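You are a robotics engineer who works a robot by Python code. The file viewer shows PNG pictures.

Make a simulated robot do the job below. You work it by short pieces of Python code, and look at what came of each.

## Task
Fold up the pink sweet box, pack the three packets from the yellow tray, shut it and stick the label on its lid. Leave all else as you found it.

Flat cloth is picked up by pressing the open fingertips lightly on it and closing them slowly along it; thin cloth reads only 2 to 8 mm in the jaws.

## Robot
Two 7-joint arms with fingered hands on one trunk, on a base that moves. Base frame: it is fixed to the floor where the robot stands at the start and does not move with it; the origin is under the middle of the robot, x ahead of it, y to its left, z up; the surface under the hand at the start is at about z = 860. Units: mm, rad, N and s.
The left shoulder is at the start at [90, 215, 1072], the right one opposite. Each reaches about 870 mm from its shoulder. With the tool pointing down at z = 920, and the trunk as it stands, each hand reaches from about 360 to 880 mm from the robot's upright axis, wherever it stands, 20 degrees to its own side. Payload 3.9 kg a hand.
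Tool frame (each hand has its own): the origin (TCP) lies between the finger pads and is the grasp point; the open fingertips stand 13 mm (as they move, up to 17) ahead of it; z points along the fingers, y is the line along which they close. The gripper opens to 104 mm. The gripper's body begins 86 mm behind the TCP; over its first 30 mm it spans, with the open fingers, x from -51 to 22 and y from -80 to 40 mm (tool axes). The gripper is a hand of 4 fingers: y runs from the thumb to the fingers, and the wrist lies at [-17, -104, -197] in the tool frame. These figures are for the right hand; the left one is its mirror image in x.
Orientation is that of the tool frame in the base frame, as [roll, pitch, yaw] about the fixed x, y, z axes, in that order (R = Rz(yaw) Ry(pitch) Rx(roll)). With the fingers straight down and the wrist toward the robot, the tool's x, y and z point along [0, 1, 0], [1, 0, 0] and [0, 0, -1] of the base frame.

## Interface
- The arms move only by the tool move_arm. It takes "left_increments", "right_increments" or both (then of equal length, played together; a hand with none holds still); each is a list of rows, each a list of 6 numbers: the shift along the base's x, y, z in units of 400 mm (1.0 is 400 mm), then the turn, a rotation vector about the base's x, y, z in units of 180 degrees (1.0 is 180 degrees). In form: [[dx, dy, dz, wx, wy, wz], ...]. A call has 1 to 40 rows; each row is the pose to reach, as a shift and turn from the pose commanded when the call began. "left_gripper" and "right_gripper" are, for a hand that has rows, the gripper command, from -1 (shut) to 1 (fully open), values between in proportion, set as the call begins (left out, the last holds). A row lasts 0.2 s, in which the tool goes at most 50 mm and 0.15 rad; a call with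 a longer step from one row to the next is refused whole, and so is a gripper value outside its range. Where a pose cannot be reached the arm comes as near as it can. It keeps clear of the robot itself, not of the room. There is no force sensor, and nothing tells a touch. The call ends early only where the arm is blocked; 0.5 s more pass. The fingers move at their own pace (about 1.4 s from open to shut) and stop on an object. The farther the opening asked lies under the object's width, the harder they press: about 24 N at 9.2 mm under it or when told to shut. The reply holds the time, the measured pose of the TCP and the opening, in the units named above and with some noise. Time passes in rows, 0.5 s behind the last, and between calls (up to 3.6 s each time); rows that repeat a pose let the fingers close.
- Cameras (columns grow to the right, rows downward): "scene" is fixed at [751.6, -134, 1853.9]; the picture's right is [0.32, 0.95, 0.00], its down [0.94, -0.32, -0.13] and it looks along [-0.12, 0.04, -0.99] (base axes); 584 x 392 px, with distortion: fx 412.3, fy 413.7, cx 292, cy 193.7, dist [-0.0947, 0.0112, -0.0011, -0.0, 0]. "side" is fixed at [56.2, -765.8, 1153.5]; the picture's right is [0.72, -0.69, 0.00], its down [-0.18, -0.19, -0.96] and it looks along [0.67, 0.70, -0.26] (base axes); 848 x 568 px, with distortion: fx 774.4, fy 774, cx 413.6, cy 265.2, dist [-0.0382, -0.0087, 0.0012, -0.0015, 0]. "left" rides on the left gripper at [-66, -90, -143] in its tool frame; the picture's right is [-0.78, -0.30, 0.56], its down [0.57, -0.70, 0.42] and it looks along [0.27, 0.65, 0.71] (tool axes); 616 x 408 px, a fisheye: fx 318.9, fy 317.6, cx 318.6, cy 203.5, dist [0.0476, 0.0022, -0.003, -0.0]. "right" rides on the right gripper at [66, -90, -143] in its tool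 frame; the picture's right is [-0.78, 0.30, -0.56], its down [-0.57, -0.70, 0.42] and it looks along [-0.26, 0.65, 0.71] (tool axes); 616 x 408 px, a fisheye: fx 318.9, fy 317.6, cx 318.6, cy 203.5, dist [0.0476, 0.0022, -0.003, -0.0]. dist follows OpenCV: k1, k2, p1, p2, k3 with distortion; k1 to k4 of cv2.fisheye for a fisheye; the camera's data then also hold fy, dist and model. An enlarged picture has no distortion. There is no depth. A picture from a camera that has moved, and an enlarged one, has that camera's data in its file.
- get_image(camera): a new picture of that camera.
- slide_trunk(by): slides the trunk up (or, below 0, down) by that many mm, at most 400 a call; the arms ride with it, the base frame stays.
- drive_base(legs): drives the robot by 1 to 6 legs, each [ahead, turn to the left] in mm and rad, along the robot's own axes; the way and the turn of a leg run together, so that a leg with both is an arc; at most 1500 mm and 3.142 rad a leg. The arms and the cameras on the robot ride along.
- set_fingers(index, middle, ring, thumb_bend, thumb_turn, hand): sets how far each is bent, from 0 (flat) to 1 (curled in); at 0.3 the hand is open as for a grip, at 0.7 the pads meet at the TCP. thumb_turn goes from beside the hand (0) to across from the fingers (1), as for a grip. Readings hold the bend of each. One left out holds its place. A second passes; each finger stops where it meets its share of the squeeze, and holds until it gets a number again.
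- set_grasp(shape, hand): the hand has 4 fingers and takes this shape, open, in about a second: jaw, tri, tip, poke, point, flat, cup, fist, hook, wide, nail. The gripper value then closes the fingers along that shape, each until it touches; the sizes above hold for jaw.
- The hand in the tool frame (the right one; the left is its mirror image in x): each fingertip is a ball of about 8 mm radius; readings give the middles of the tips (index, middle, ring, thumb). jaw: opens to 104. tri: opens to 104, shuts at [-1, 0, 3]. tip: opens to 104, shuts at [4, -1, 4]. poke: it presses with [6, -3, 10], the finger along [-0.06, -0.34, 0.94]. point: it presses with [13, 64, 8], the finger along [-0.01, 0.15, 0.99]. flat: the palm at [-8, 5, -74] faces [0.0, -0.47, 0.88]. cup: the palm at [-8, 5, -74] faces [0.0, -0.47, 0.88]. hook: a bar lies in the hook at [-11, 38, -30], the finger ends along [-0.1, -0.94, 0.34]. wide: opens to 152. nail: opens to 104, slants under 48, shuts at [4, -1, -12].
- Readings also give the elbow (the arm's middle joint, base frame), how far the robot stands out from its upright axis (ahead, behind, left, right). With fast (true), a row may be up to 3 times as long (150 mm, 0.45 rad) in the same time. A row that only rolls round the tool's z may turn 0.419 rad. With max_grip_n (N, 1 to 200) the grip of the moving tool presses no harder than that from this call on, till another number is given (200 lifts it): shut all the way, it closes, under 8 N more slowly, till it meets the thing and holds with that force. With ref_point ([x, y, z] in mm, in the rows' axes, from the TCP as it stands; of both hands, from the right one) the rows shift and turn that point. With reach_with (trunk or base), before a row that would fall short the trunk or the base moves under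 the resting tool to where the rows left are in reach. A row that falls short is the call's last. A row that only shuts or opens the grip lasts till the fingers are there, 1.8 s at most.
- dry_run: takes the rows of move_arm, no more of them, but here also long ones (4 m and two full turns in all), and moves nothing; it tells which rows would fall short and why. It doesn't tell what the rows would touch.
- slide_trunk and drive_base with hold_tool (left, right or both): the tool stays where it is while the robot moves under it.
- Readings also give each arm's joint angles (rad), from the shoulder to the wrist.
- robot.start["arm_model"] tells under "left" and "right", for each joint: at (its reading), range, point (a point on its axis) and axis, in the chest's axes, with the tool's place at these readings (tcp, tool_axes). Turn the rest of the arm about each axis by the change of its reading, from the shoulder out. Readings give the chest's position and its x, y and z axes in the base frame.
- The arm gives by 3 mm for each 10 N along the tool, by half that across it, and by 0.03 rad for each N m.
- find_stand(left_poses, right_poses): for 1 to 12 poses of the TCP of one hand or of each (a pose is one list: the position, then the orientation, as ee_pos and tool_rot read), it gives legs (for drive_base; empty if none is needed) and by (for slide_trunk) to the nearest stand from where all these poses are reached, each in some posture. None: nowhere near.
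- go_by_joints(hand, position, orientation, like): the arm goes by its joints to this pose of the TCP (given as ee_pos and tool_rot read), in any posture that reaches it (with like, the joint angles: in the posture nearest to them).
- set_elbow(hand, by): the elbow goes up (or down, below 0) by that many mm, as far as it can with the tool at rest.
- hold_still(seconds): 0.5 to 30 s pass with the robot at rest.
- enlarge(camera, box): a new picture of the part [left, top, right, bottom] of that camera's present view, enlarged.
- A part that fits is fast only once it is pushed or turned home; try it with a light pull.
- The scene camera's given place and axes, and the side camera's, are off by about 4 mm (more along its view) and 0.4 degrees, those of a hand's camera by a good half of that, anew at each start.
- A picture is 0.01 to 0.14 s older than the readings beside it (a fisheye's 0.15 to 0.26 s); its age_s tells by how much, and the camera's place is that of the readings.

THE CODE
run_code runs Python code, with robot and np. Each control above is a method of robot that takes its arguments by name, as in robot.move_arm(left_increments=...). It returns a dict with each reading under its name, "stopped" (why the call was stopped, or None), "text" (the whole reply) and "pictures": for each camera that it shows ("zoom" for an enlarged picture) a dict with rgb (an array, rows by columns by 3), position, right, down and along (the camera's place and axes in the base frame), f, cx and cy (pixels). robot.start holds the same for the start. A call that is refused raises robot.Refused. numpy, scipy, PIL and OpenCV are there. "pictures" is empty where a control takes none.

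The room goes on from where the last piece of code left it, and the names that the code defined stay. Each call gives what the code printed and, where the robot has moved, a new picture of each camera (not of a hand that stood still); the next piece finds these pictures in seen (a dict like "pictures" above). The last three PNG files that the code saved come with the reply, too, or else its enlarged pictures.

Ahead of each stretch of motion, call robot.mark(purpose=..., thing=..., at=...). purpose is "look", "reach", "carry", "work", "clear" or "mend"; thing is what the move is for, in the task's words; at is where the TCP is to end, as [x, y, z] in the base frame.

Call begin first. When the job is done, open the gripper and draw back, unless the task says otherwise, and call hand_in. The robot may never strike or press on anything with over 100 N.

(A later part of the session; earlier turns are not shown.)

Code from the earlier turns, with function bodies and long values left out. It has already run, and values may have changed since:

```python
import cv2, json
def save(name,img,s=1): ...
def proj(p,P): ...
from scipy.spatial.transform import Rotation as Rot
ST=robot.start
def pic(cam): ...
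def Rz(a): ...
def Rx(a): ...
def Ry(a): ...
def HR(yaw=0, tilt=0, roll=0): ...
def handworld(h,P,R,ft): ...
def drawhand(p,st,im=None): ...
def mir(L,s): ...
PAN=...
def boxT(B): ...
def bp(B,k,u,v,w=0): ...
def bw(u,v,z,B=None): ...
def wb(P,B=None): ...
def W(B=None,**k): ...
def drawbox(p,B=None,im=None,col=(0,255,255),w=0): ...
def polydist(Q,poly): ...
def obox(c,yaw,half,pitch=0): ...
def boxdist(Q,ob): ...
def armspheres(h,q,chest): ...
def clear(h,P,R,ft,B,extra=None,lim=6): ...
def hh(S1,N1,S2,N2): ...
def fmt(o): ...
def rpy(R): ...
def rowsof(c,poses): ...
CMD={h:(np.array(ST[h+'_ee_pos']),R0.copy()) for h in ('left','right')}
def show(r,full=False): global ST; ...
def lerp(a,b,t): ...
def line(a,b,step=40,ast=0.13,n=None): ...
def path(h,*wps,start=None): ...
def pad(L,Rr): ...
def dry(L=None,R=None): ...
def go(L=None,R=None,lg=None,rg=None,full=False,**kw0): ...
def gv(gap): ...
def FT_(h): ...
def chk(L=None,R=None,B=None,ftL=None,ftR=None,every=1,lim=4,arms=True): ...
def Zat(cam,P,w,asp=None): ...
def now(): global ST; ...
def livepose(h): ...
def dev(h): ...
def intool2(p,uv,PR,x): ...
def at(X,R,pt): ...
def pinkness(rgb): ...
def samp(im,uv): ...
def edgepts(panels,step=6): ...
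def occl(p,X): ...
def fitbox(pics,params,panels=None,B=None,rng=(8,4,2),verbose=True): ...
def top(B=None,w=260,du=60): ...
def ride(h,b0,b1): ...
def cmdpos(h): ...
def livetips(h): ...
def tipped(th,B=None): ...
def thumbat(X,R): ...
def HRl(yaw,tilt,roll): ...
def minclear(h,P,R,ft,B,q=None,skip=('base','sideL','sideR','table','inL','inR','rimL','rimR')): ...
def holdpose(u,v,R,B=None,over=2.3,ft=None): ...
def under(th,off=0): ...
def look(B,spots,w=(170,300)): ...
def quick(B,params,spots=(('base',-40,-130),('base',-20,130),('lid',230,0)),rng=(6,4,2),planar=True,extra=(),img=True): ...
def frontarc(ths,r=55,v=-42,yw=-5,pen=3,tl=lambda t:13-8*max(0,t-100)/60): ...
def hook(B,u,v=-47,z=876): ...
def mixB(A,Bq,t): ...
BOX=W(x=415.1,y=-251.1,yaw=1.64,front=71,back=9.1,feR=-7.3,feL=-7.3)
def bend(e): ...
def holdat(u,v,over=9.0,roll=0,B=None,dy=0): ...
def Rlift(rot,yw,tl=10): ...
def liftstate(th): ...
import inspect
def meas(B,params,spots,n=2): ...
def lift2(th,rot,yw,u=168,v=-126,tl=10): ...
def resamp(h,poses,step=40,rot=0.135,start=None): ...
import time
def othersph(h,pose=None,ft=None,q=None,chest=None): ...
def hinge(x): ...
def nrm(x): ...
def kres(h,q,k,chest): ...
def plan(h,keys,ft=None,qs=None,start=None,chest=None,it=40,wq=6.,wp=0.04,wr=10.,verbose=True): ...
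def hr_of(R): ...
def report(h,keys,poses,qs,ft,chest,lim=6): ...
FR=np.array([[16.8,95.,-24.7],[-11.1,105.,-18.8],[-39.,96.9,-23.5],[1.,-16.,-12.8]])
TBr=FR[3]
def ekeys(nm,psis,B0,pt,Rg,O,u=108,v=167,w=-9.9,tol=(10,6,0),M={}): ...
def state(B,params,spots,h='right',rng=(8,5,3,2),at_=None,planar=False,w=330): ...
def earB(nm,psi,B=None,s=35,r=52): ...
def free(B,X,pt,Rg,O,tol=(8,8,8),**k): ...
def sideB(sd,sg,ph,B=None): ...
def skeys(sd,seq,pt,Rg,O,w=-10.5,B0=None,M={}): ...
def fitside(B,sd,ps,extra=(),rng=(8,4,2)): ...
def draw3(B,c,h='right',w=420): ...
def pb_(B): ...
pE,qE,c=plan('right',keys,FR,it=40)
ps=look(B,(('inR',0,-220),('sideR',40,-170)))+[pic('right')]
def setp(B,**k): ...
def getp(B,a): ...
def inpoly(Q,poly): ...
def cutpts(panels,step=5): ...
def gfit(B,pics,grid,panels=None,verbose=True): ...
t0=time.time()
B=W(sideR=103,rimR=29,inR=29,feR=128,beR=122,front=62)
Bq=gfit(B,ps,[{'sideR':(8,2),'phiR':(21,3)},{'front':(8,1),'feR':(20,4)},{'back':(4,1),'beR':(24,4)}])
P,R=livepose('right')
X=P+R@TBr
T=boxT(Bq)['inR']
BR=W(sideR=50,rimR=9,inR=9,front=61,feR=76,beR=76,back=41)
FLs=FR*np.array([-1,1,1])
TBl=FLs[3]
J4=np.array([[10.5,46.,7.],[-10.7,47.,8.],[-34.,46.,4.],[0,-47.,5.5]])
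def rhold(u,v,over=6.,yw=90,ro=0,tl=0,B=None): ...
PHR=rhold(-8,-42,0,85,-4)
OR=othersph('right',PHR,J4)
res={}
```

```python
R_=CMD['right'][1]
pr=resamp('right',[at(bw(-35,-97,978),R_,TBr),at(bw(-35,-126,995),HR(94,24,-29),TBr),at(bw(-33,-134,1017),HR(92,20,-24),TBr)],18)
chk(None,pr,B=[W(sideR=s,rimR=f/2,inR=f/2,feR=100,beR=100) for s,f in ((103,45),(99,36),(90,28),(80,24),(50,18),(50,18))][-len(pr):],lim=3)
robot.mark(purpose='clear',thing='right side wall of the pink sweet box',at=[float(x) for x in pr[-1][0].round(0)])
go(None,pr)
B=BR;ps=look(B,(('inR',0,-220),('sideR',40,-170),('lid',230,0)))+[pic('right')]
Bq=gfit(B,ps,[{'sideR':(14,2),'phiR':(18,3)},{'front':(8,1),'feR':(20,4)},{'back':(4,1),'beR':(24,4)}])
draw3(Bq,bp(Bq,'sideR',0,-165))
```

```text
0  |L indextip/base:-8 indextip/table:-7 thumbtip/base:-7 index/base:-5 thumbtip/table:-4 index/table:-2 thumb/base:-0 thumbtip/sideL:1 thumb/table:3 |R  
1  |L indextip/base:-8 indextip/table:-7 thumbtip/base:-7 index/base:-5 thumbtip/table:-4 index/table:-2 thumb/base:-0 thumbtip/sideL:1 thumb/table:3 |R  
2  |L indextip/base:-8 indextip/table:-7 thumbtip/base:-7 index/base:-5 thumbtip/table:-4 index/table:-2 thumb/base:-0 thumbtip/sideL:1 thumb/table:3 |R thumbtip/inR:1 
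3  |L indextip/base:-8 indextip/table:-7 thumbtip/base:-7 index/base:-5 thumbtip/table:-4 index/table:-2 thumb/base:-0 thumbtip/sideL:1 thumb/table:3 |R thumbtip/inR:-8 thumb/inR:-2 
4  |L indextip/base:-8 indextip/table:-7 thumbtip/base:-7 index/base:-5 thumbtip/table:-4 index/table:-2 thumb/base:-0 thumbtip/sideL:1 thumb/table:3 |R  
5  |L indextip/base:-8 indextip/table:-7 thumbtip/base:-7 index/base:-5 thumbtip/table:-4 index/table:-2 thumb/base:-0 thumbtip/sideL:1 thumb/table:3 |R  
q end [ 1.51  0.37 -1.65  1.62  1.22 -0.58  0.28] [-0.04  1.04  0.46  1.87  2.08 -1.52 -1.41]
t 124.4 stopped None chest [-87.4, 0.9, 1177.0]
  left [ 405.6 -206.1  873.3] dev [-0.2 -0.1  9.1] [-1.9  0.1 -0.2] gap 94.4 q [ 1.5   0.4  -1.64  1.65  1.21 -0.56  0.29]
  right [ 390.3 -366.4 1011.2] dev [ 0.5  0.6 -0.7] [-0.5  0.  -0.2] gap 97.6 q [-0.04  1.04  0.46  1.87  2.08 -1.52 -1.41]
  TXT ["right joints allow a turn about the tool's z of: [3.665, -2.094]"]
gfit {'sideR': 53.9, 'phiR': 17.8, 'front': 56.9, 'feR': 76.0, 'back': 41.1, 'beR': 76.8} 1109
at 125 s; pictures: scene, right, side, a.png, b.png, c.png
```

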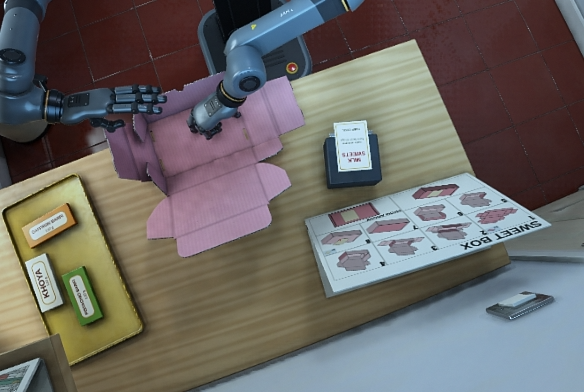

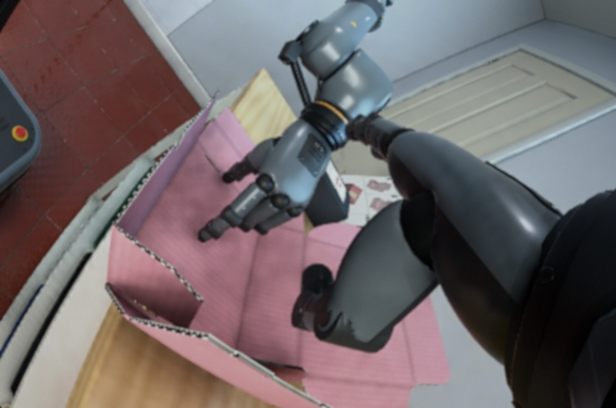

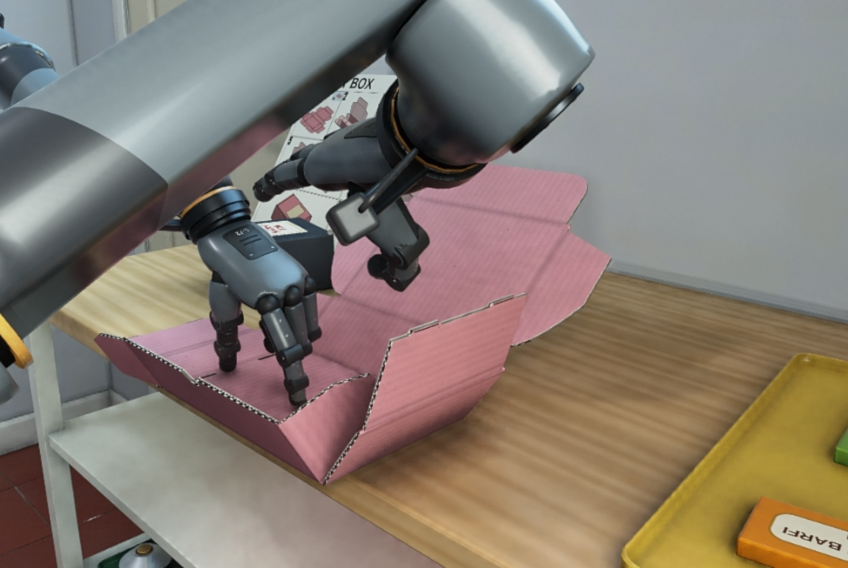

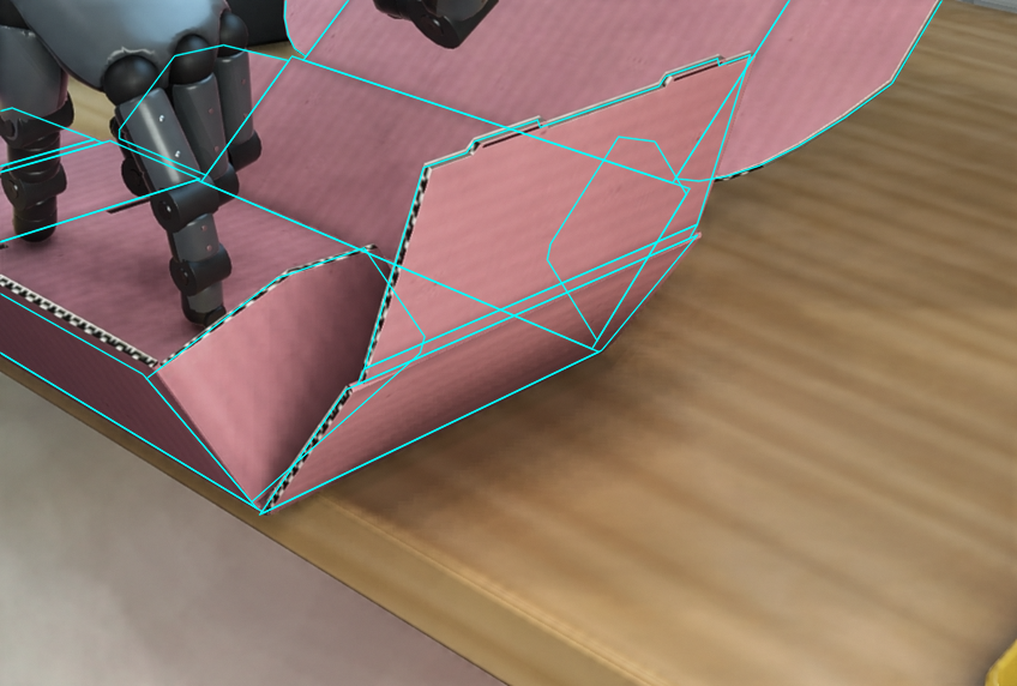

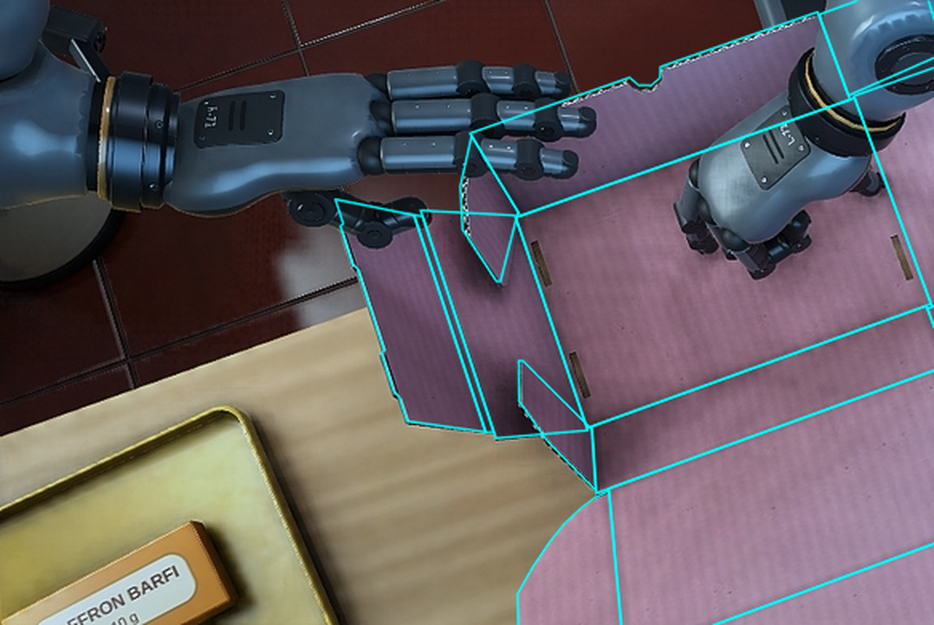

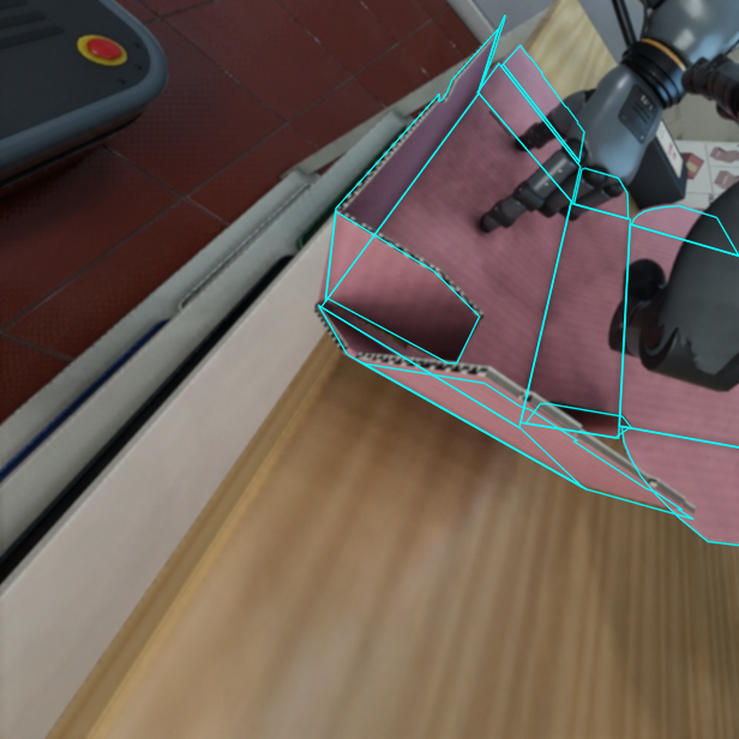

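```python
def boxT(B):
    T={'base':(Rz(np.radians(B['yaw']))@Rx(np.radians(B.get('roll',0)))@Ry(np.radians(B.get('pitch',0))),np.array([B['x'],B['y'],B['z']]))};hw=B.get('hw',0.)
    for k,(par,o,a,poly) in PAN.items():
        if par is None: continue
        Rp,tp_=T[par];Ri=Rot.from_rotvec(np.array([*a,0.])*np.radians(B[k])).as_matrix();o3=np.array([*o,hw])
        T[k]=(Rp@Ri,Rp@(o3-Ri@o3)+tp_)
    return T
ps=look(Bq,(('inR',0,-220),('feR',-110,-140),('front',-110,60),('lid',230,0),('sideL',0,170)),w=(120,240))+[pic('right'),pic('left')]
for hw in (-1.5,0,1.5):
    B2=gfit(W(Bq,hw=hw,front=60),ps,[{'x':(2,1),'y':(2,1)},{'sideR':(4,2),'phiR':(6,3)},{'front':(4,1)},{'feR':(6,2)},{'back':(2,1),'lid':(2,1)},{'beR':(6,2)}])
za=Zat('side',bp(Bq,'feR',-110,-140),150);save('a.png',np.vstack([drawbox(za,W(Bq,front=60)),za['rgb']]),1)
```

```text
gfit {'x': 413.8, 'y': -251.9, 'sideR': 53.2, 'phiR': 17.8, 'front': 60.1, 'feR': 75.7, 'back': 38.7, 'lid': 1.1, 'beR': 75.5} 1132
gfit {'x': 414.5, 'y': -251.6, 'sideR': 53.9, 'phiR': 17.8, 'front': 60.0, 'feR': 77.1, 'back': 41.5, 'lid': -2.1, 'beR': 75.7} 1276
gfit {'x': 413.0, 'y': -251.5, 'sideR': 55.6, 'phiR': 16.2, 'front': 61.0, 'feR': 76.3, 'back': 40.6, 'lid': -1.0, 'beR': 77.5} 1231
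at 125 s; pictures: a.png
```

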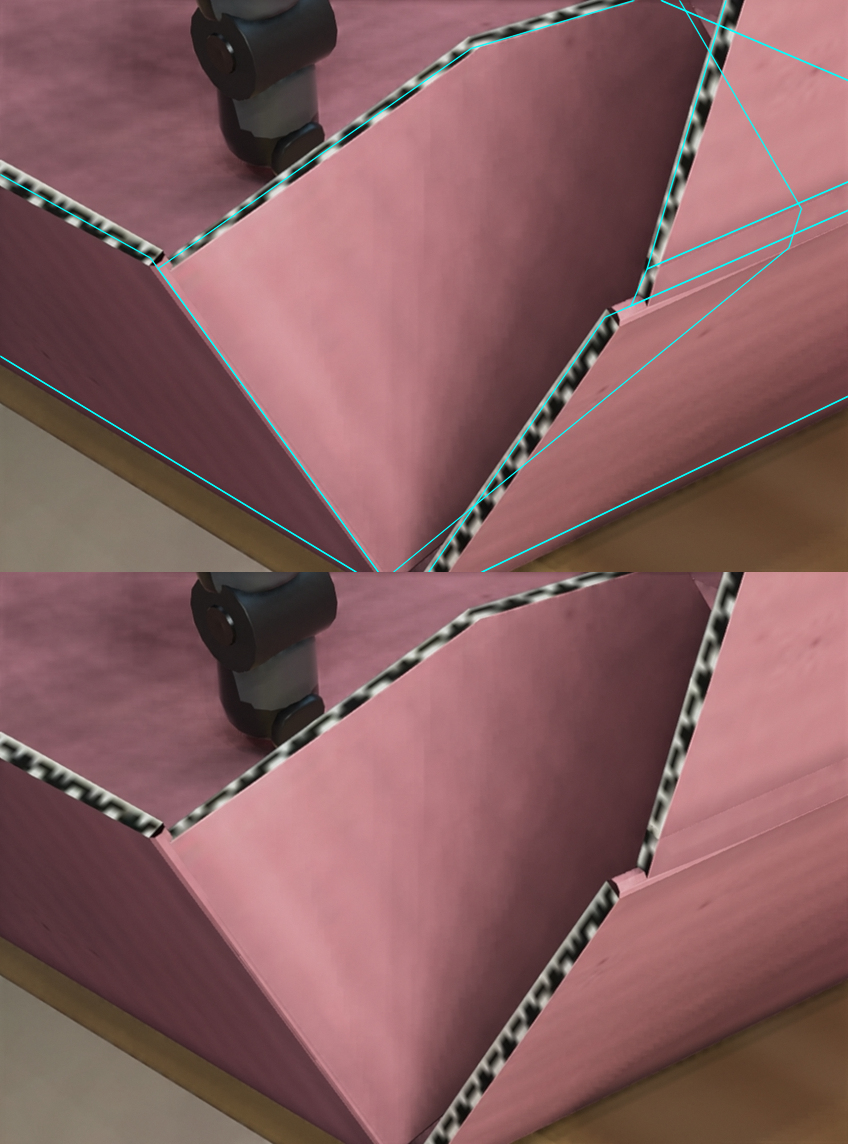

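```python
BOX.update(x=414.3,y=-251.5,sideR=54,rimR=9,inR=9,front=60.3,feR=76.5,beR=76,back=41.2,lid=-1.8,feL=-5)
src=inspect.getsource(kres).replace("    for (pan,pt,nom,tol) in k.get('touch',[]):","    res.append(25*max(0,q[5]-k.get('j6',-0.45)))\n    for (pan,pt,nom,tol) in k.get('touch',[]):")
exec(src)
PHR=rhold(-8,-42,0,85,-4);OR=othersph('right',PHR,J4)
Rg=HR(-90,20,30)
B1=W(beL=76);B2=W(beL=76,feL=76)
kA=[free(BOX,bw(0,125,960),TBl,HR(-84,5,10),OR,(30,20,10),ft=FT_('left')),free(BOX,bw(40,190,945),TBl,HR(-86,12,20),OR,(25,15,10)),free(BOX,bw(85,205,905),TBl,Rg,OR,(10,8,8)),
    dict(B=BOX,touch=[('back',TBl,(116,195,-13),(4,4,1))],M={'beL':4,'table':5},O=OR,guess=at(bp(BOX,'back',116,195,-13),Rg,TBl)),
    dict(B=BOX,touch=[('back',TBl,(115,174,-13),(2,2,.5))],M={'beL':1.5,'table':5},O=OR,guess=at(bp(BOX,'back',115,174,-13),Rg,TBl))]
kB=ekeys('beL',(15,35,55,78,100,130,155),BOX,TBl,Rg,OR,u=111,v=166,w=-11.5,tol=(5,4,0))
kC=ekeys('beL',(128,98),BOX,TBl,Rg,OR,u=112,v=164,w=-13,tol=(5,5,1))+[free(B1,bw(45,160,915),TBl,Rg,OR,(20,15,15)),free(B1,bw(-20,195,905),TBl,Rg,OR,(20,15,15)),free(B1,bw(-78,205,895),TBl,Rg,OR,(10,15,12),m=7),free(B1,bw(-111,190,885),TBl,Rg,OR,(6,10,6),m=6)]+ekeys('feL',(-9,),B1,TBl,Rg,OR,u=108,v=166,w=-12,tol=(6,4,0))
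kD=ekeys('feL',(20,50,80,110,135,155),B1,TBl,Rg,OR,u=108,v=165,w=-12,tol=(6,4,0))
kE=ekeys('feL',(130,100),B1,TBl,Rg,OR,u=108,v=164,w=-12.5,tol=(5,5,1))+[free(B2,bw(-45,165,905),TBl,Rg,OR,(15,15,12)),free(B2,bw(-72,220,888),TBl,Rg,OR,(15,15,10)),free(B2,bw(-85,256,864),TBl,Rg,OR,(6,8,4),m=6),free(B2,bw(-80,256,846),TBl,Rg,OR,(3,4,1),m=3),free(B2,bw(-64,247,845.5),TBl,Rg,OR,(0.5,1,0.5),m=2,M={'table':3.5})]
SEQL=[(8,3,53,-62),(20,6,52,-52),(35,9,50,-42),(52,11,49,-36),(70,13,48,-36),(84,15,49,-35),(95,22,49,-34),(99,40,47,-34)]
kF=skeys('L',SEQL,TBl,Rg,OR,w=-10.8,B0=B2)
KL=[kA,kB,kC,kD,kE,kF];t0=time.time()
pL,qLs,c=plan('left',sum(KL,[]),FLs,it=60);print(time.time()-t0)
```

```text
cost 170.8
0  [ 420. -144.  942.] [-84.   5.  12.]  None[ 414. -128.  953.] |   q [ 1.5  0.7 -1.5  1.9  1.1 -0.6  0.2]
1  [458. -82. 933.] [-84.   8.  19.]  None[451. -65. 942.] |   q [ 1.3  0.9 -1.5  2.   1.  -0.5  0.1]
2  [502. -64. 898.] [-86.  11.  26.]  None[494. -47. 906.] |   q [ 1.1  0.8 -1.4  1.9  0.8 -0.5 -0. ]
3  [532. -74. 875.] [-89.  15.  34.]  back[116. 193. -12.] | thumbtip/beL:6  q [ 0.9  0.7 -1.2  1.7  0.7 -0.4 -0.2]
4  [533. -91. 873.] [-88.  17.  35.]  back[115. 176. -14.] | thumb/beL:1 thumbtip/beL:4  q [ 0.8  0.6 -1.2  1.7  0.6 -0.4 -0.2]
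5 beL15 [519. -96. 883.] [-87.  15.  32.]  beL[111. 170. -12.] | thumb/beL:-0 thumbtip/beL:2  q [ 0.9  0.7 -1.2  1.7  0.6 -0.4 -0.1]
6 beL35 [ 507. -104.  896.] [-86.  15.  30.]  beL[111. 166. -11.] | thumbtip/beL:2 thumb/beL:3  q [ 1.   0.7 -1.3  1.8  0.6 -0.4  0. ]
7 beL55 [ 496. -115.  907.] [-86.  16.  28.]  beL[111. 165. -11.] | thumbtip/beL:2 thumb/beL:5  q [ 1.1  0.7 -1.3  1.8  0.6 -0.5  0.1]
8 beL78 [ 489. -133.  916.] [-86.  17.  27.]  beL[111. 165. -11.] | thumbtip/beL:2  q [ 1.1  0.7 -1.3  1.8  0.6 -0.5  0.1]
9 beL100 [ 487. -152.  920.] [-86.  18.  27.]  beL[111. 165. -11.] | thumbtip/beL:2 HH24 q [ 1.1  0.6 -1.3  1.8  0.6 -0.5  0.2]
10 beL130 [ 494. -179.  916.] [-85.  18.  27.]  beL[112. 164. -11.] | thumbtip/beL:2 HH18 q [ 1.1  0.5 -1.3  1.7  0.6 -0.5  0.2]
11 beL155 [ 504. -195.  904.] [-86.  19.  28.]  beL[110. 164. -12.] | thumbtip/beL:2 thumb/beL:5 HH18 q [ 1.1  0.4 -1.3  1.6  0.6 -0.4  0.1]
12 beL128 [ 494. -175.  917.] [-86.  20.  28.]  beL[112. 163. -13.] | thumbtip/beL:3 HH18 q [ 1.1  0.5 -1.3  1.7  0.5 -0.5  0.2]
13 beL98 [ 487. -148.  920.] [-87.  20.  30.]  beL[110. 164. -14.] | thumbtip/beL:4 HH26 q [ 1.   0.6 -1.3  1.8  0.5 -0.5  0.2]
14  [ 461. -109.  910.] [-87.  20.  30.]  None[452. -91. 915.] |   q [ 0.9  0.7 -1.3  1.9  0.4 -0.5  0.2]
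15  [398. -78. 900.] [-88.  19.  29.]  None[391. -59. 905.] |   q [ 0.8  0.9 -1.3  2.1  0.3 -0.5  0.2]
16  [341. -69. 890.] [-90.  19.  28.]  None[334. -51. 895.] |   q [ 0.6  0.9 -1.3  2.3  0.2 -0.5  0.2]
17  [306. -83. 879.] [-91.  20.  27.]  None[300. -64. 884.] | thumbtip/feL:6 middletip/front:6  q [ 0.6  0.9 -1.3  2.3  0.1 -0.5  0.2]
18 feL-9 [ 308. -106.  877.] [-91.  21.  28.]  feL[-109.  170.  -12.] | thumb/feL:-0 thumbtip/feL:2 middletip/front:5  q [ 0.6  0.8 -1.3  2.3  0.1 -0.6  0.2]
19 feL20 [ 332. -107.  890.] [-92.  21.  31.]  feL[-108.  164.  -12.] | thumbtip/feL:2 thumb/feL:4  q [ 0.6  0.8 -1.3  2.2  0.1 -0.5  0.2]
20 feL50 [ 354. -117.  903.] [-93.  21.  33.]  feL[-108.  164.  -12.] | thumbtip/feL:2  q [ 0.7  0.8 -1.3  2.2  0.2 -0.5  0.2]
21 feL80 [ 368. -138.  912.] [-95.  22.  35.]  feL[-108.  164.  -12.] | thumbtip/feL:2 HH29 q [ 0.7  0.7 -1.3  2.1  0.2 -0.5  0.2]
22 feL110 [ 370. -165.  915.] [-98.  24.  37.]  feL[-109.  164.  -12.] | thumbtip/feL:2 HH18 q [ 0.7  0.6 -1.3  2.   0.2 -0.5  0.1]
23 feL135 [ 361. -186.  915.] [-100.   25.   38.]  feL[-112.  163.  -12.] | thumbtip/feL:2 thumb/feL:6 HH18 q [ 0.7  0.6 -1.3  2.   0.1 -0.4  0.1]
24 feL155 [ 350. -198.  908.] [-101.   25.   37.]  feL[-111.  162.  -12.] | thumbtip/feL:2 thumb/feL:4 HH18 q [ 0.7  0.5 -1.3  2.   0.1 -0.4  0.1]
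25 feL130 [ 364. -180.  915.] [-98.  26.  36.]  feL[-110.  162.  -14.] | thumbtip/feL:4 HH18 q [ 0.7  0.6 -1.3  2.   0.1 -0.4  0.2]
26 feL100 [ 371. -154.  914.] [-95.  26.  33.]  feL[-108.  163.  -14.] | thumbtip/feL:4 HH21 q [ 0.7  0.6 -1.3  2.1  0.2 -0.5  0.2]
27  [ 370. -106.  902.] [-90.  25.  30.]  None[363. -87. 905.] |   q [ 0.6  0.8 -1.2  2.2  0.2 -0.4  0.2]
28  [343. -57. 892.] [-87.  24.  27.]  None[335. -39. 895.] |   q [ 0.5  0.9 -1.2  2.3  0.2 -0.4  0.2]
29  [333. -19. 860.] [-83.  21.  24.]  None[324.  -1. 865.] | thumbtip/inL:6  q [ 0.4  1.  -1.2  2.3  0.2 -0.4  0.2]
30  [338. -16. 842.] [-80.  20.  22.]  None[329.   1. 847.] |   q [ 0.4  1.  -1.2  2.3  0.2 -0.4  0.2]
31  [353. -24. 841.] [-78.  22.  20.]  None[344.  -6. 846.] | thumb/inL:3 thumbtip/table:5 thumbtip/inL:6  q [ 0.4  0.9 -1.1  2.2  0.2 -0.4  0.2]
32 8,3 [358. -25. 868.] [-75.  25.  18.]  inL[-60. 246. -11.] | thumbtip/inL:1 thumb/inL:1  q [ 0.4  1.  -1.1  2.3  0.2 -0.4  0.2]
33 20,6 [366. -33. 897.] [-79.  25.  21.]  inL[-52. 243. -11.] | thumbtip/inL:1 thumb/inL:3  q [ 0.5  1.  -1.1  2.3  0.3 -0.5  0.2]
34 35,9 [376. -50. 927.] [-82.  24.  23.]  inL[-42. 241. -11.] | thumbtip/inL:1 thumb/inL:5  q [ 0.6  1.  -1.1  2.3  0.4 -0.5  0.3]
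35 52,11 [382. -77. 955.] [-85.  24.  26.]  inL[-36. 239. -11.] | thumbtip/inL:1  q [ 0.8  0.9 -1.2  2.3  0.4 -0.5  0.3]
36 70,13 [ 382. -113.  974.] [-87.  24.  27.]  inL[-36. 239. -11.] | thumbtip/inL:1  q [ 0.9  0.8 -1.2  2.2  0.4 -0.6  0.3]
37 84,15 [ 384. -145.  982.] [-89.  23.  28.]  inL[-35. 240. -11.] | thumbtip/inL:1  q [ 0.9  0.7 -1.2  2.2  0.4 -0.6  0.3]
38 95,22 [ 385. -175.  980.] [-89.  23.  28.]  inL[-34. 240. -11.] | thumbtip/inL:1  q [ 1.   0.6 -1.2  2.1  0.4 -0.7  0.3]
39 99,40 [ 385. -196.  969.] [-90.  22.  28.]  inL[-34. 238. -11.] | thumbtip/inL:1 thumb/inL:5 HH22 q [ 1.   0.6 -1.3  2.   0.4 -0.7  0.3]
35.54446244239807
at 125 s; pictures: none, as the robot has not moved
```

```python
chk(None,[CMD['right']],ftR=J4,lim=20)
PHR=rhold(-8,-42,0,85,-4)
pr=resamp('right',[(PHR[0]+[-4,-18,135],lerp(CMD['right'],PHR,.7)[1]),(PHR[0]+[0,0,70],PHR[1])],25)
pl=resamp('left',[(CMD['left'][0]+[0,0,22],CMD['left'][1]),(CMD['left'][0]+[3,18,55],CMD['left'][1]),pL[0],lerp(pL[0],pL[1],.6)],30)
print(len(pl),len(pr));chk(pl,pr,ftR=J4,lim=6);dry(pl,pr)
```

```text
0  |L thumbtip/base:-8 indextip/base:-8 indextip/table:-7 thumbtip/table:-5 index/base:-5 thumb/base:-3 index/table:-2 thumb/table:0 thumbtip/sideL:1 thumb/sideL:5 |R thumbtip/inR:13 thumb/inR:14 
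q end [ 1.51  0.38 -1.65  1.62  1.22 -0.58  0.28] [-0.04  1.04  0.46  1.87  2.08 -1.52 -1.41]
6 6
0  |L  |R  
1  |L  |R  
2  |L  |R  
3  |L  |R  
4  |L  |R  
5  |L  |R  
q end [ 1.47  0.8  -1.59  1.96  1.03 -0.5   0.24] [ 0.25  1.18 -0.07  1.97  1.79 -1.46 -0.99]
DRY ['every row is in reach']
at 125 s; pictures: scene, side
```

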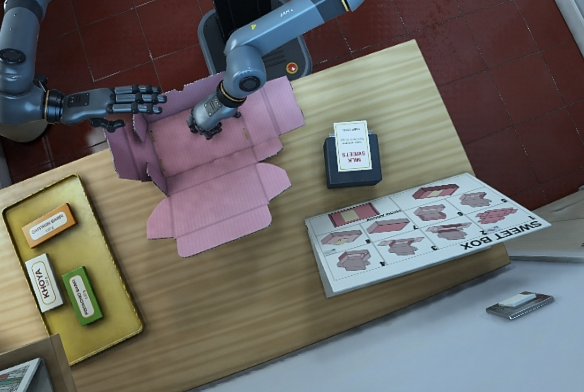

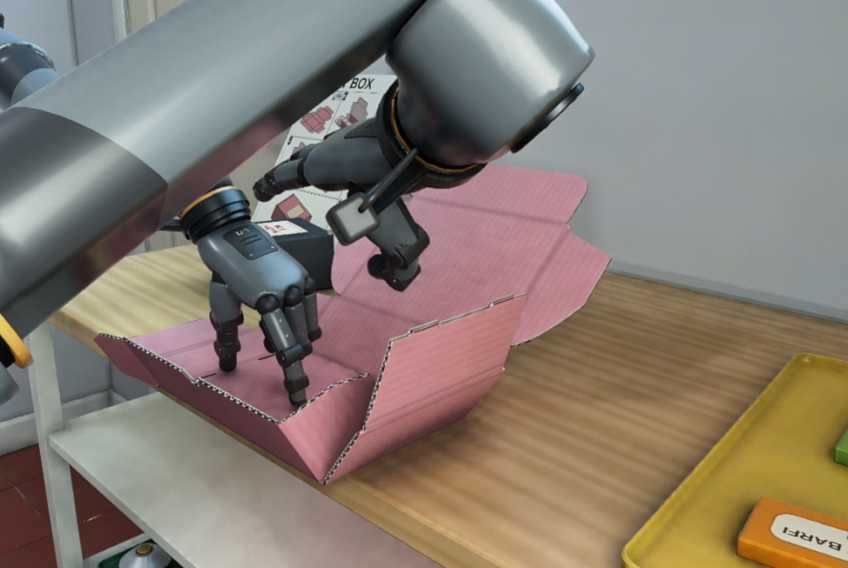

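```python
robot.mark(purpose='reach',thing='base of the pink sweet box',at=[float(x) for x in PHR[0].round(0)])
r=robot.set_fingers(index=0.4,middle=0.4,ring=0.4,thumb_bend=0.4,thumb_turn=1.0,hand='right');show(r,True)
go(pl,pr,full=True)
r=robot.set_grasp(shape='nail',hand='left');show(r,True)
print(livetips('right'))
```

```text
t 125.8 stopped None chest [-87.6, 0.6, 1177.0]
  left [ 405.6 -206.2  873.3] dev [-0.2 -0.2  9.1] [-1.9 -0.1 -0.2] gap 94.1 q [ 1.5   0.4  -1.64  1.65  1.21 -0.56  0.29]
     fingers [0.39, 0.93, 0.95, 0.3, 0.98] [[-10.9, 48.7, 2.5], [10.5, -2.7, -46.2], [29.4, -6.9, -54.2], [-0.5, -60.3, 1.5]] [295.3, 221.0, 1174.4]
  right [ 390.2 -366.5 1011. ] dev [ 0.4  0.5 -0.9] [-0.3 -0.2 -0.1] gap 96.1 q [-0.04  1.04  0.46  1.87  2.07 -1.52 -1.41]
     fingers [0.28, 0.25, 0.29, 0.37, 0.99] [[12.5, 63.7, -0.7], [-11.5, 66.7, 6.2], [-35.6, 59.7, -0.3], [0.0, -46.6, 2.0]] [-2.5, -478.9, 1041.1]
t 128.2 stopped None chest [-85.4, -0.5, 1181.9]
  left [ 442.7 -108.2  936.7] dev [-0.2 -1.2  0.1] [-0.1  0.2 -0.1] gap 95.1 q [ 1.46  0.8  -1.6   1.96  1.01 -0.5   0.25]
     fingers [0.38, 0.93, 0.95, 0.3, 0.98] [[-10.7, 48.8, 2.8], [10.5, -2.7, -46.2], [29.4, -6.9, -54.2], [-0.5, -60.3, 1.5]] [269.9, 333.2, 1206.0]
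  right [ 401.7 -295.   946.6] dev [ 0.2 -1.7 -0.6] [ 0.1 -0.1  0.3] gap 79.7 q [ 0.24  1.18 -0.08  1.97  1.8  -1.45 -1.  ]
     fingers [0.4, 0.4, 0.4, 0.41, 0.99] [[10.7, 46.6, 4.0], [-11.1, 47.3, 4.5], [-33.9, 47.2, -0.1], [0.0, -47.4, 3.0]] [61.8, -487.6, 1079.9]
  TXT ["left joints allow a turn about the tool's z of: [0.175, -2.094]", "right joints allow a turn about the tool's z of: [3.316, -2.443]"]
t 129.1 stopped None chest [-85.3, -0.4, 1181.9]
  left [ 442.8 -108.1  936.7] dev [-0.1 -1.1  0.1] [-0.1  0.2 -0.1] gap 103.8 q [ 1.46  0.8  -1.6   1.96  1.01 -0.5   0.25]
     nail [0.31, 0.93, 0.95, 0.3, 0.98] [[-12.4, 58.9, 3.3], [10.5, -2.7, -46.2], [29.4, -6.9, -54.2], [-0.5, -60.3, 1.5]] [269.9, 333.2, 1206.0]
  right [ 401.8 -294.8  946.4] dev [ 0.3 -1.5 -0.8] [ 0.2 -0.1  0.3] gap 79.7 q [ 0.24  1.18 -0.08  1.97  1.8  -1.45 -1.  ]
     fingers [0.4, 0.4, 0.4, 0.41, 0.99] [[10.7, 46.6, 4.0], [-11.1, 47.3, 4.5], [-33.9, 47.2, -0.1], [0.0, -47.4, 3.0]] [61.8, -487.6, 1079.9]
[[ 10.827  46.734   4.416]
 [-11.278  47.137   3.957]
 [-33.726  46.541  -0.488]
 [ -0.26  -46.757   3.186]]
at 129 s; pictures: scene, right, left, side
```

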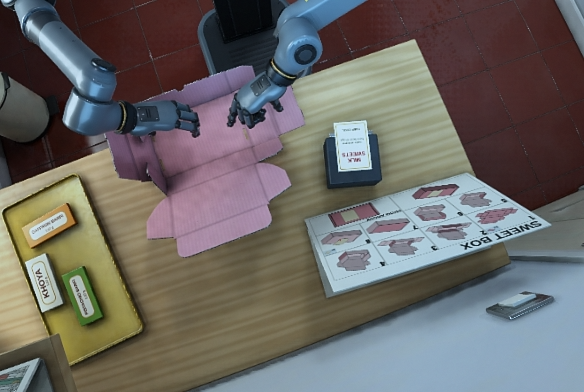

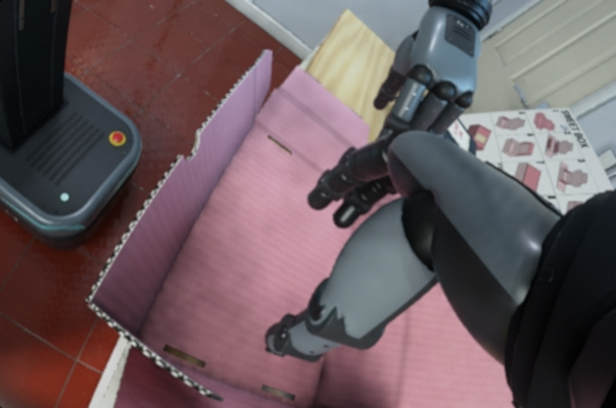

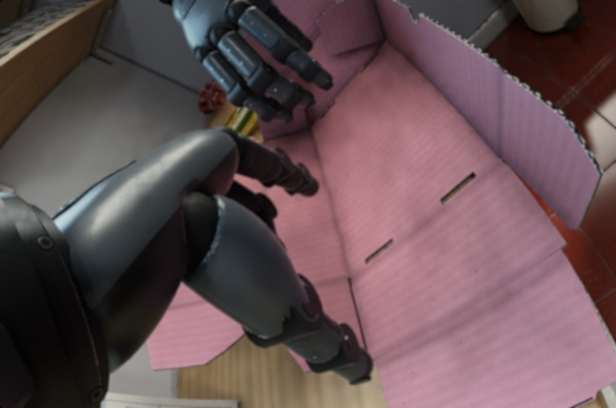

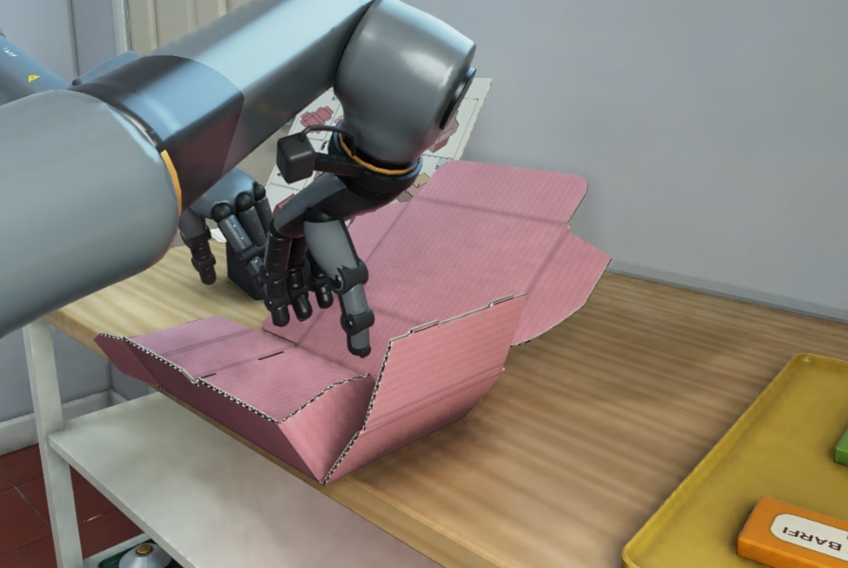

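```python
J4=np.array([[10.8,46.7,4.2],[-11.2,47.2,4.2],[-33.8,46.8,-0.3],[-0.1,-47.,3.1]])
PHR=rhold(-8,-42,7,85,0)
pr=path('right',((PHR[0]+[0,0,20]),PHR[1],30),(PHR[0]+[0,0,8],PHR[1],12),(PHR[0],PHR[1],4))
pl=line(CMD['left'],pL[1],n=len(pr))
chk(pl,pr,lim=3)
go(pl,pr,lg=gv(12),full=True)
r=robot.set_fingers(index=0,middle=0,ring=0,hand='left');show(r,True)
```

```text
0  |L  |R  
1  |L  |R  
2  |L  |R middletip/base:0 indextip/base:1 thumbtip/base:1 
3  |L  |R middletip/base:-4 indextip/base:-3 thumbtip/base:-3 middletip/table:-1 indextip/table:-0 thumbtip/table:0 ringtip/base:1 middle/base:2 index/base:2 
4  |L  |R middletip/base:-8 indextip/base:-7 thumbtip/base:-7 middletip/table:-5 indextip/table:-4 thumbtip/table:-4 ringtip/base:-3 middle/base:-2 index/base:-2 thumb/base:-1 ringtip/table:0 middle/table:1 index/table:1 ring/base:2 thumb/table:2 
q end [ 1.42  0.87 -1.6   1.98  0.94 -0.45  0.22] [ 0.24  1.09 -0.22  1.86  1.7  -1.41 -1.07]
t 131.3 stopped None chest [-87.9, 0.5, 1182.6]
  left [458.5 -82.7 933.5] dev [ 0.3 -0.5  0.6] [-0.3  0.3  0.1] gap 12.4 q [ 1.42  0.86 -1.6   1.97  0.96 -0.44  0.21]
     nail [0.74, 0.93, 0.95, 0.5, 1.0] [[-6.9, 10.7, -12.1], [11.1, -4.0, -46.0], [29.4, -6.9, -54.2], [-0.7, -14.9, -13.0]] [263.5, 352.0, 1200.6]
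  right [ 402.7 -292.8  874.2] dev [1.1 0.6 6.8] [ 0.3 -0.4 -0.2] gap 80.6 q [ 0.25  1.09 -0.21  1.86  1.71 -1.41 -1.07]
     fingers [0.4, 0.41, 0.4, 0.42, 0.99] [[10.7, 46.6, 4.0], [-11.6, 45.9, 2.6], [-33.9, 47.2, -0.1], [-0.2, -48.1, 2.7]] [67.4, -473.2, 1054.4]
  TXT ["left joints allow a turn about the tool's z of: [0.175, -2.269]", "right joints allow a turn about the tool's z of: [2.618, -2.443]"]
t 132.6 stopped None chest [-88.3, 0.3, 1182.6]
  left [458.2 -82.7 932.8] dev [ 0.  -0.5 -0.1] [-0.3  0.3 -0.1] gap 44.3 q [ 1.42  0.87 -1.6   1.97  0.96 -0.44  0.21]
     fingers [0.46, 0.78, 0.81, 0.55, 1.0] [[-11.2, 43.1, -1.2], [11.7, 8.8, -21.1], [30.4, 2.2, -30.1], [-0.7, -14.9, -13.0]] [263.5, 352.0, 1200.6]
  right [ 402.8 -293.3  873.8] dev [1.2 0.1 6.4] [ 0.6 -0.6 -0.1] gap 79.7 q [ 0.24  1.09 -0.21  1.86  1.71 -1.41 -1.07]
     fingers [0.41, 0.41, 0.4, 0.4, 0.99] [[11.6, 46.0, 4.1], [-10.4, 45.7, 4.2], [-33.9, 47.2, -0.1], [-0.1, -48.2, 2.8]] [66.9, -473.6, 1054.9]
at 133 s; pictures: scene, right, left, side
```

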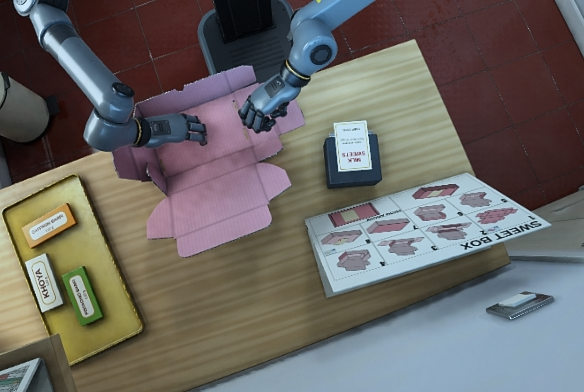

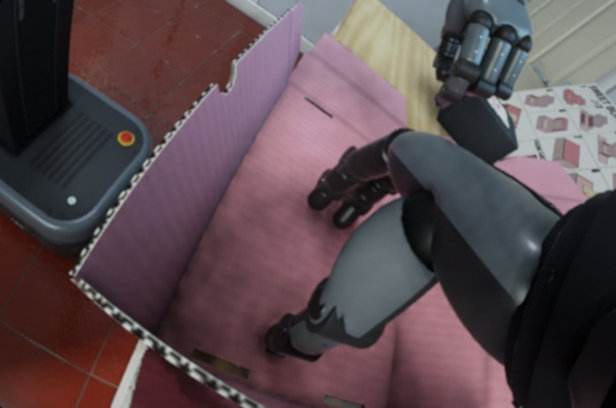

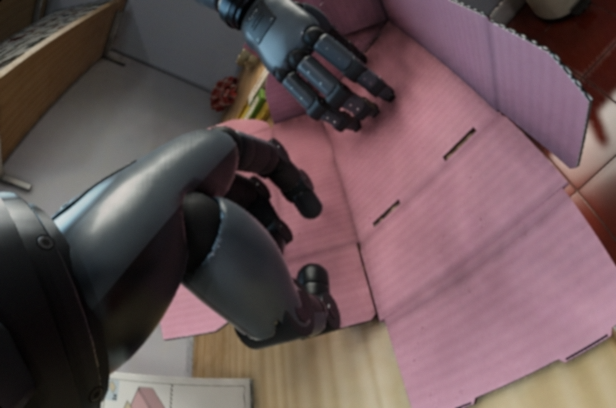

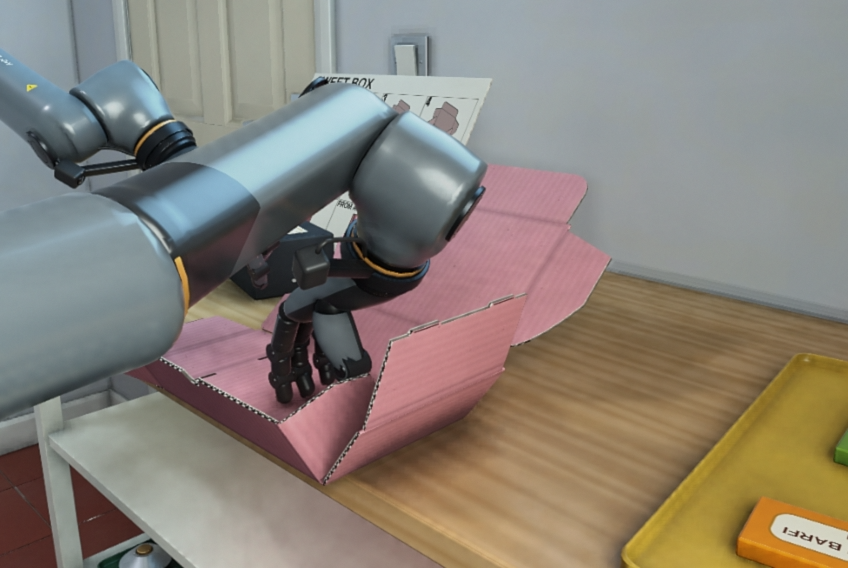

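```python
FLs=livetips('left');print(FLs)
ps=look(BOX,(('inR',0,-220),('lid',230,0),('sideL',0,170),('front',-110,0)),w=(120,240))+[pic('right'),pic('left')]
Bq=gfit(BOX,ps,[{'x':(3,1),'y':(3,1),'yaw':(1,.5)},{'front':(4,1),'feL':(6,2)},{'back':(2,1),'lid':(2,1)},{'sideR':(4,2),'phiR':(6,3)}])
draw3(Bq,bp(Bq,'beL',100,160),'left')
```

```text
[[-11.501  43.037  -2.   ]
 [ 10.856   9.58  -21.668]
 [ 29.686   1.92  -30.197]
 [ -1.221 -15.261 -13.478]]
gfit {'x': 414.1, 'y': -251.4, 'yaw': 1.6, 'front': 60.2, 'feL': -7.8, 'back': 40.1, 'lid': -0.2, 'sideR': 54.4, 'phiR': 16.8} 922
at 133 s; pictures: scene, side, a.png, b.png, c.png
```

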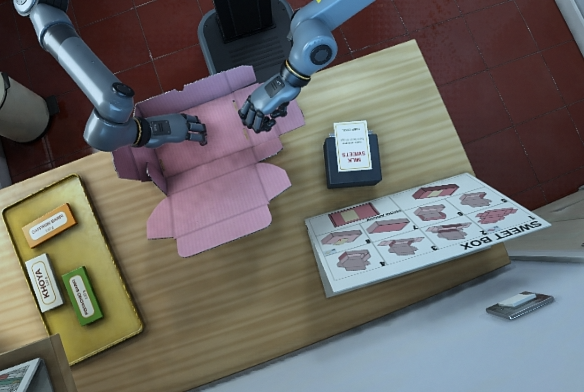

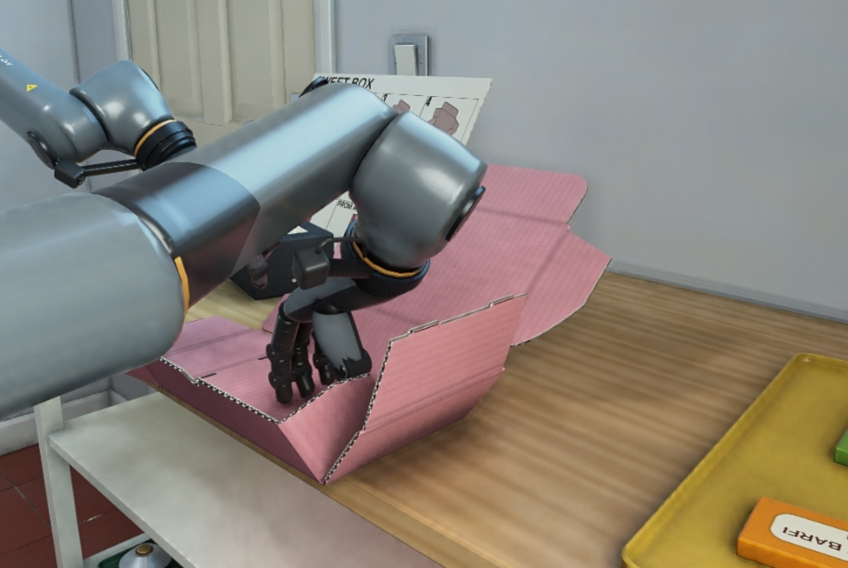

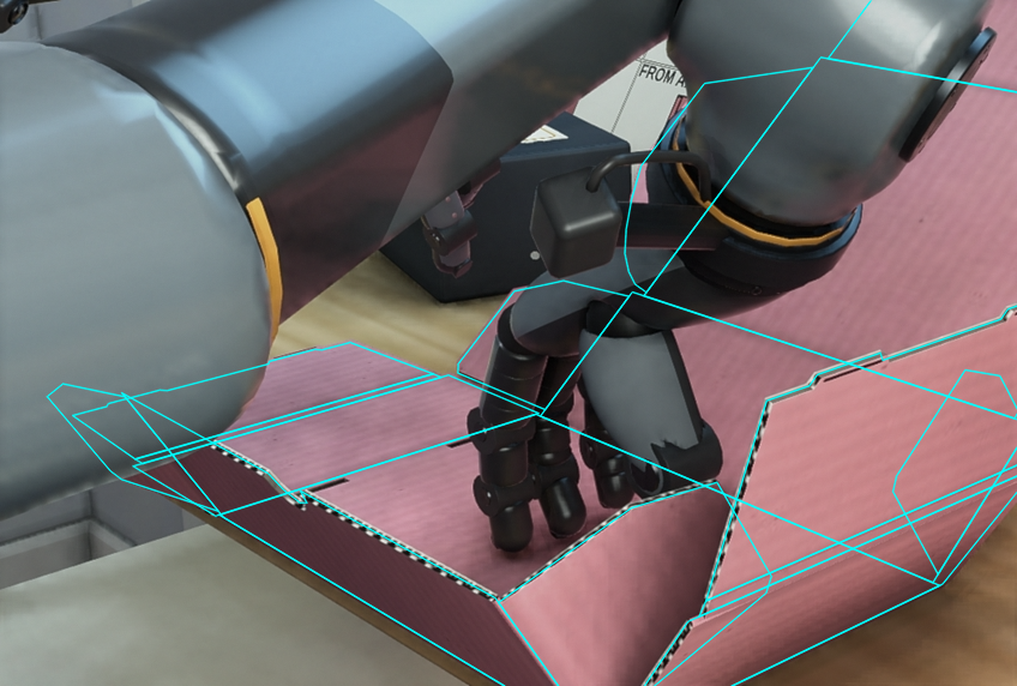

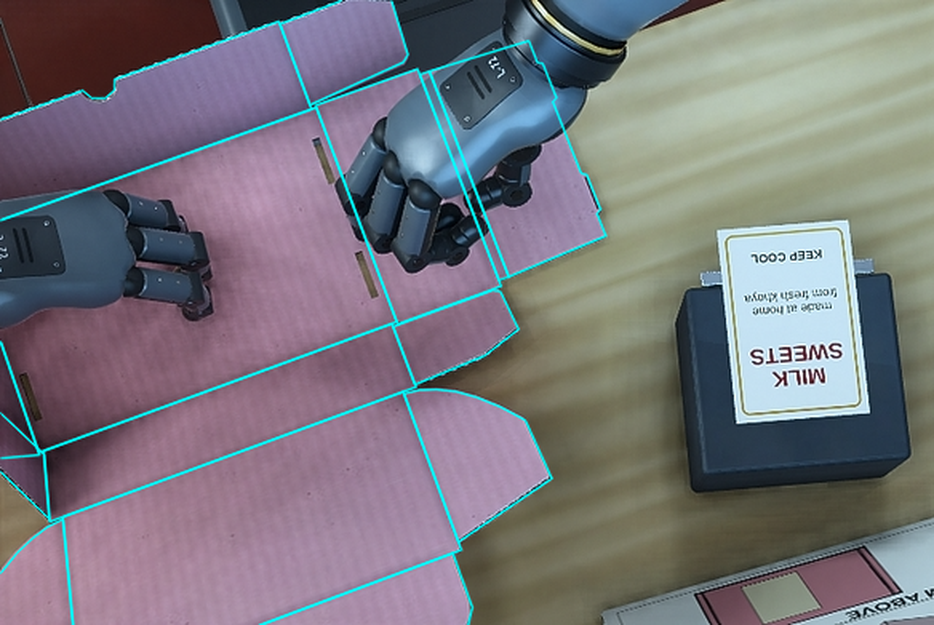

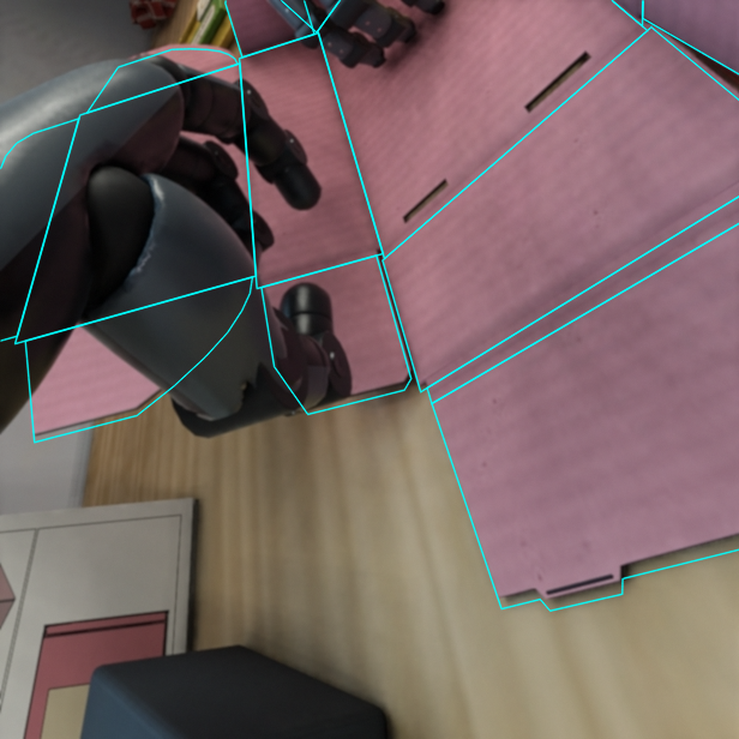

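```python
BOX.update(x=414.2,y=-251.4,yaw=1.5,feL=-7.5,back=40.8,lid=-1.2)
P2=(pL[2][0]+[0,0,14],pL[2][1])
pl=line(CMD['left'],P2,n=12)
for f in ([[-11,43,-1],[11,30,3],[30,25,0],[-1,-15,-13]],[[-12,70,0],[11,60,5],[35,60,0],[-1,-15,-13]]): chk(pl[-1:],None,ftL=np.array(f,float),lim=15)
robot.mark(purpose='reach',thing='left back ear of the pink sweet box',at=[float(x) for x in pL[4][0].round(0)])
go(pl,None,full=True)
```

```text
0  |L  |R middletip/base:-7 indextip/base:-7 thumbtip/base:-7 middletip/table:-4 indextip/table:-4 thumbtip/table:-4 ringtip/base:-3 middle/base:-2 index/base:-2 thumb/base:-1 ringtip/table:0 middle/table:1 index/table:1 ring/base:2 thumb/table:2 ring/table:5 
q end [ 1.28  0.86 -1.56  1.85  0.76 -0.34  0.16] [ 0.25  1.09 -0.23  1.85  1.7  -1.41 -1.08]
0  |L  |R middletip/base:-7 indextip/base:-7 thumbtip/base:-7 middletip/table:-4 indextip/table:-4 thumbtip/table:-4 ringtip/base:-3 middle/base:-2 index/base:-2 thumb/base:-1 ringtip/table:0 middle/table:1 index/table:1 ring/base:2 thumb/table:2 ring/table:5 
q end [ 1.28  0.86 -1.56  1.85  0.76 -0.34  0.16] [ 0.25  1.09 -0.23  1.85  1.7  -1.41 -1.08]
t 135.5 stopped None chest [-88.2, 0.5, 1182.6]
  left [501.5 -64.4 911.8] dev [-0.1  0.  -0.3] [-0.1  0.1 -0.3] gap 99.8 q [ 1.29  0.86 -1.57  1.86  0.76 -0.33  0.17]
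     fingers [0.0, 0.18, 0.22, 0.5, 1.0] [[-16.8, 97.9, -26.8], [10.6, 81.4, -6.6], [36.4, 71.0, -12.8], [-0.7, -14.9, -13.0]] [254.0, 364.3, 1165.0]
  right [ 402.8 -293.2  873.7] dev [1.2 0.2 6.3] [ 0.1 -0.6 -0.2] gap 79.3 q [ 0.25  1.09 -0.21  1.87  1.71 -1.41 -1.06]
     fingers [0.41, 0.41, 0.4, 0.38, 0.99] [[11.6, 46.0, 4.1], [-10.8, 46.1, 2.3], [-33.9, 47.2, -0.1], [-0.5, -46.2, 4.4]] [68.2, -474.2, 1054.3]
  TXT ["left joints allow a turn about the tool's z of: [0.175, -2.269]"]
at 136 s; pictures: scene, left, side
```

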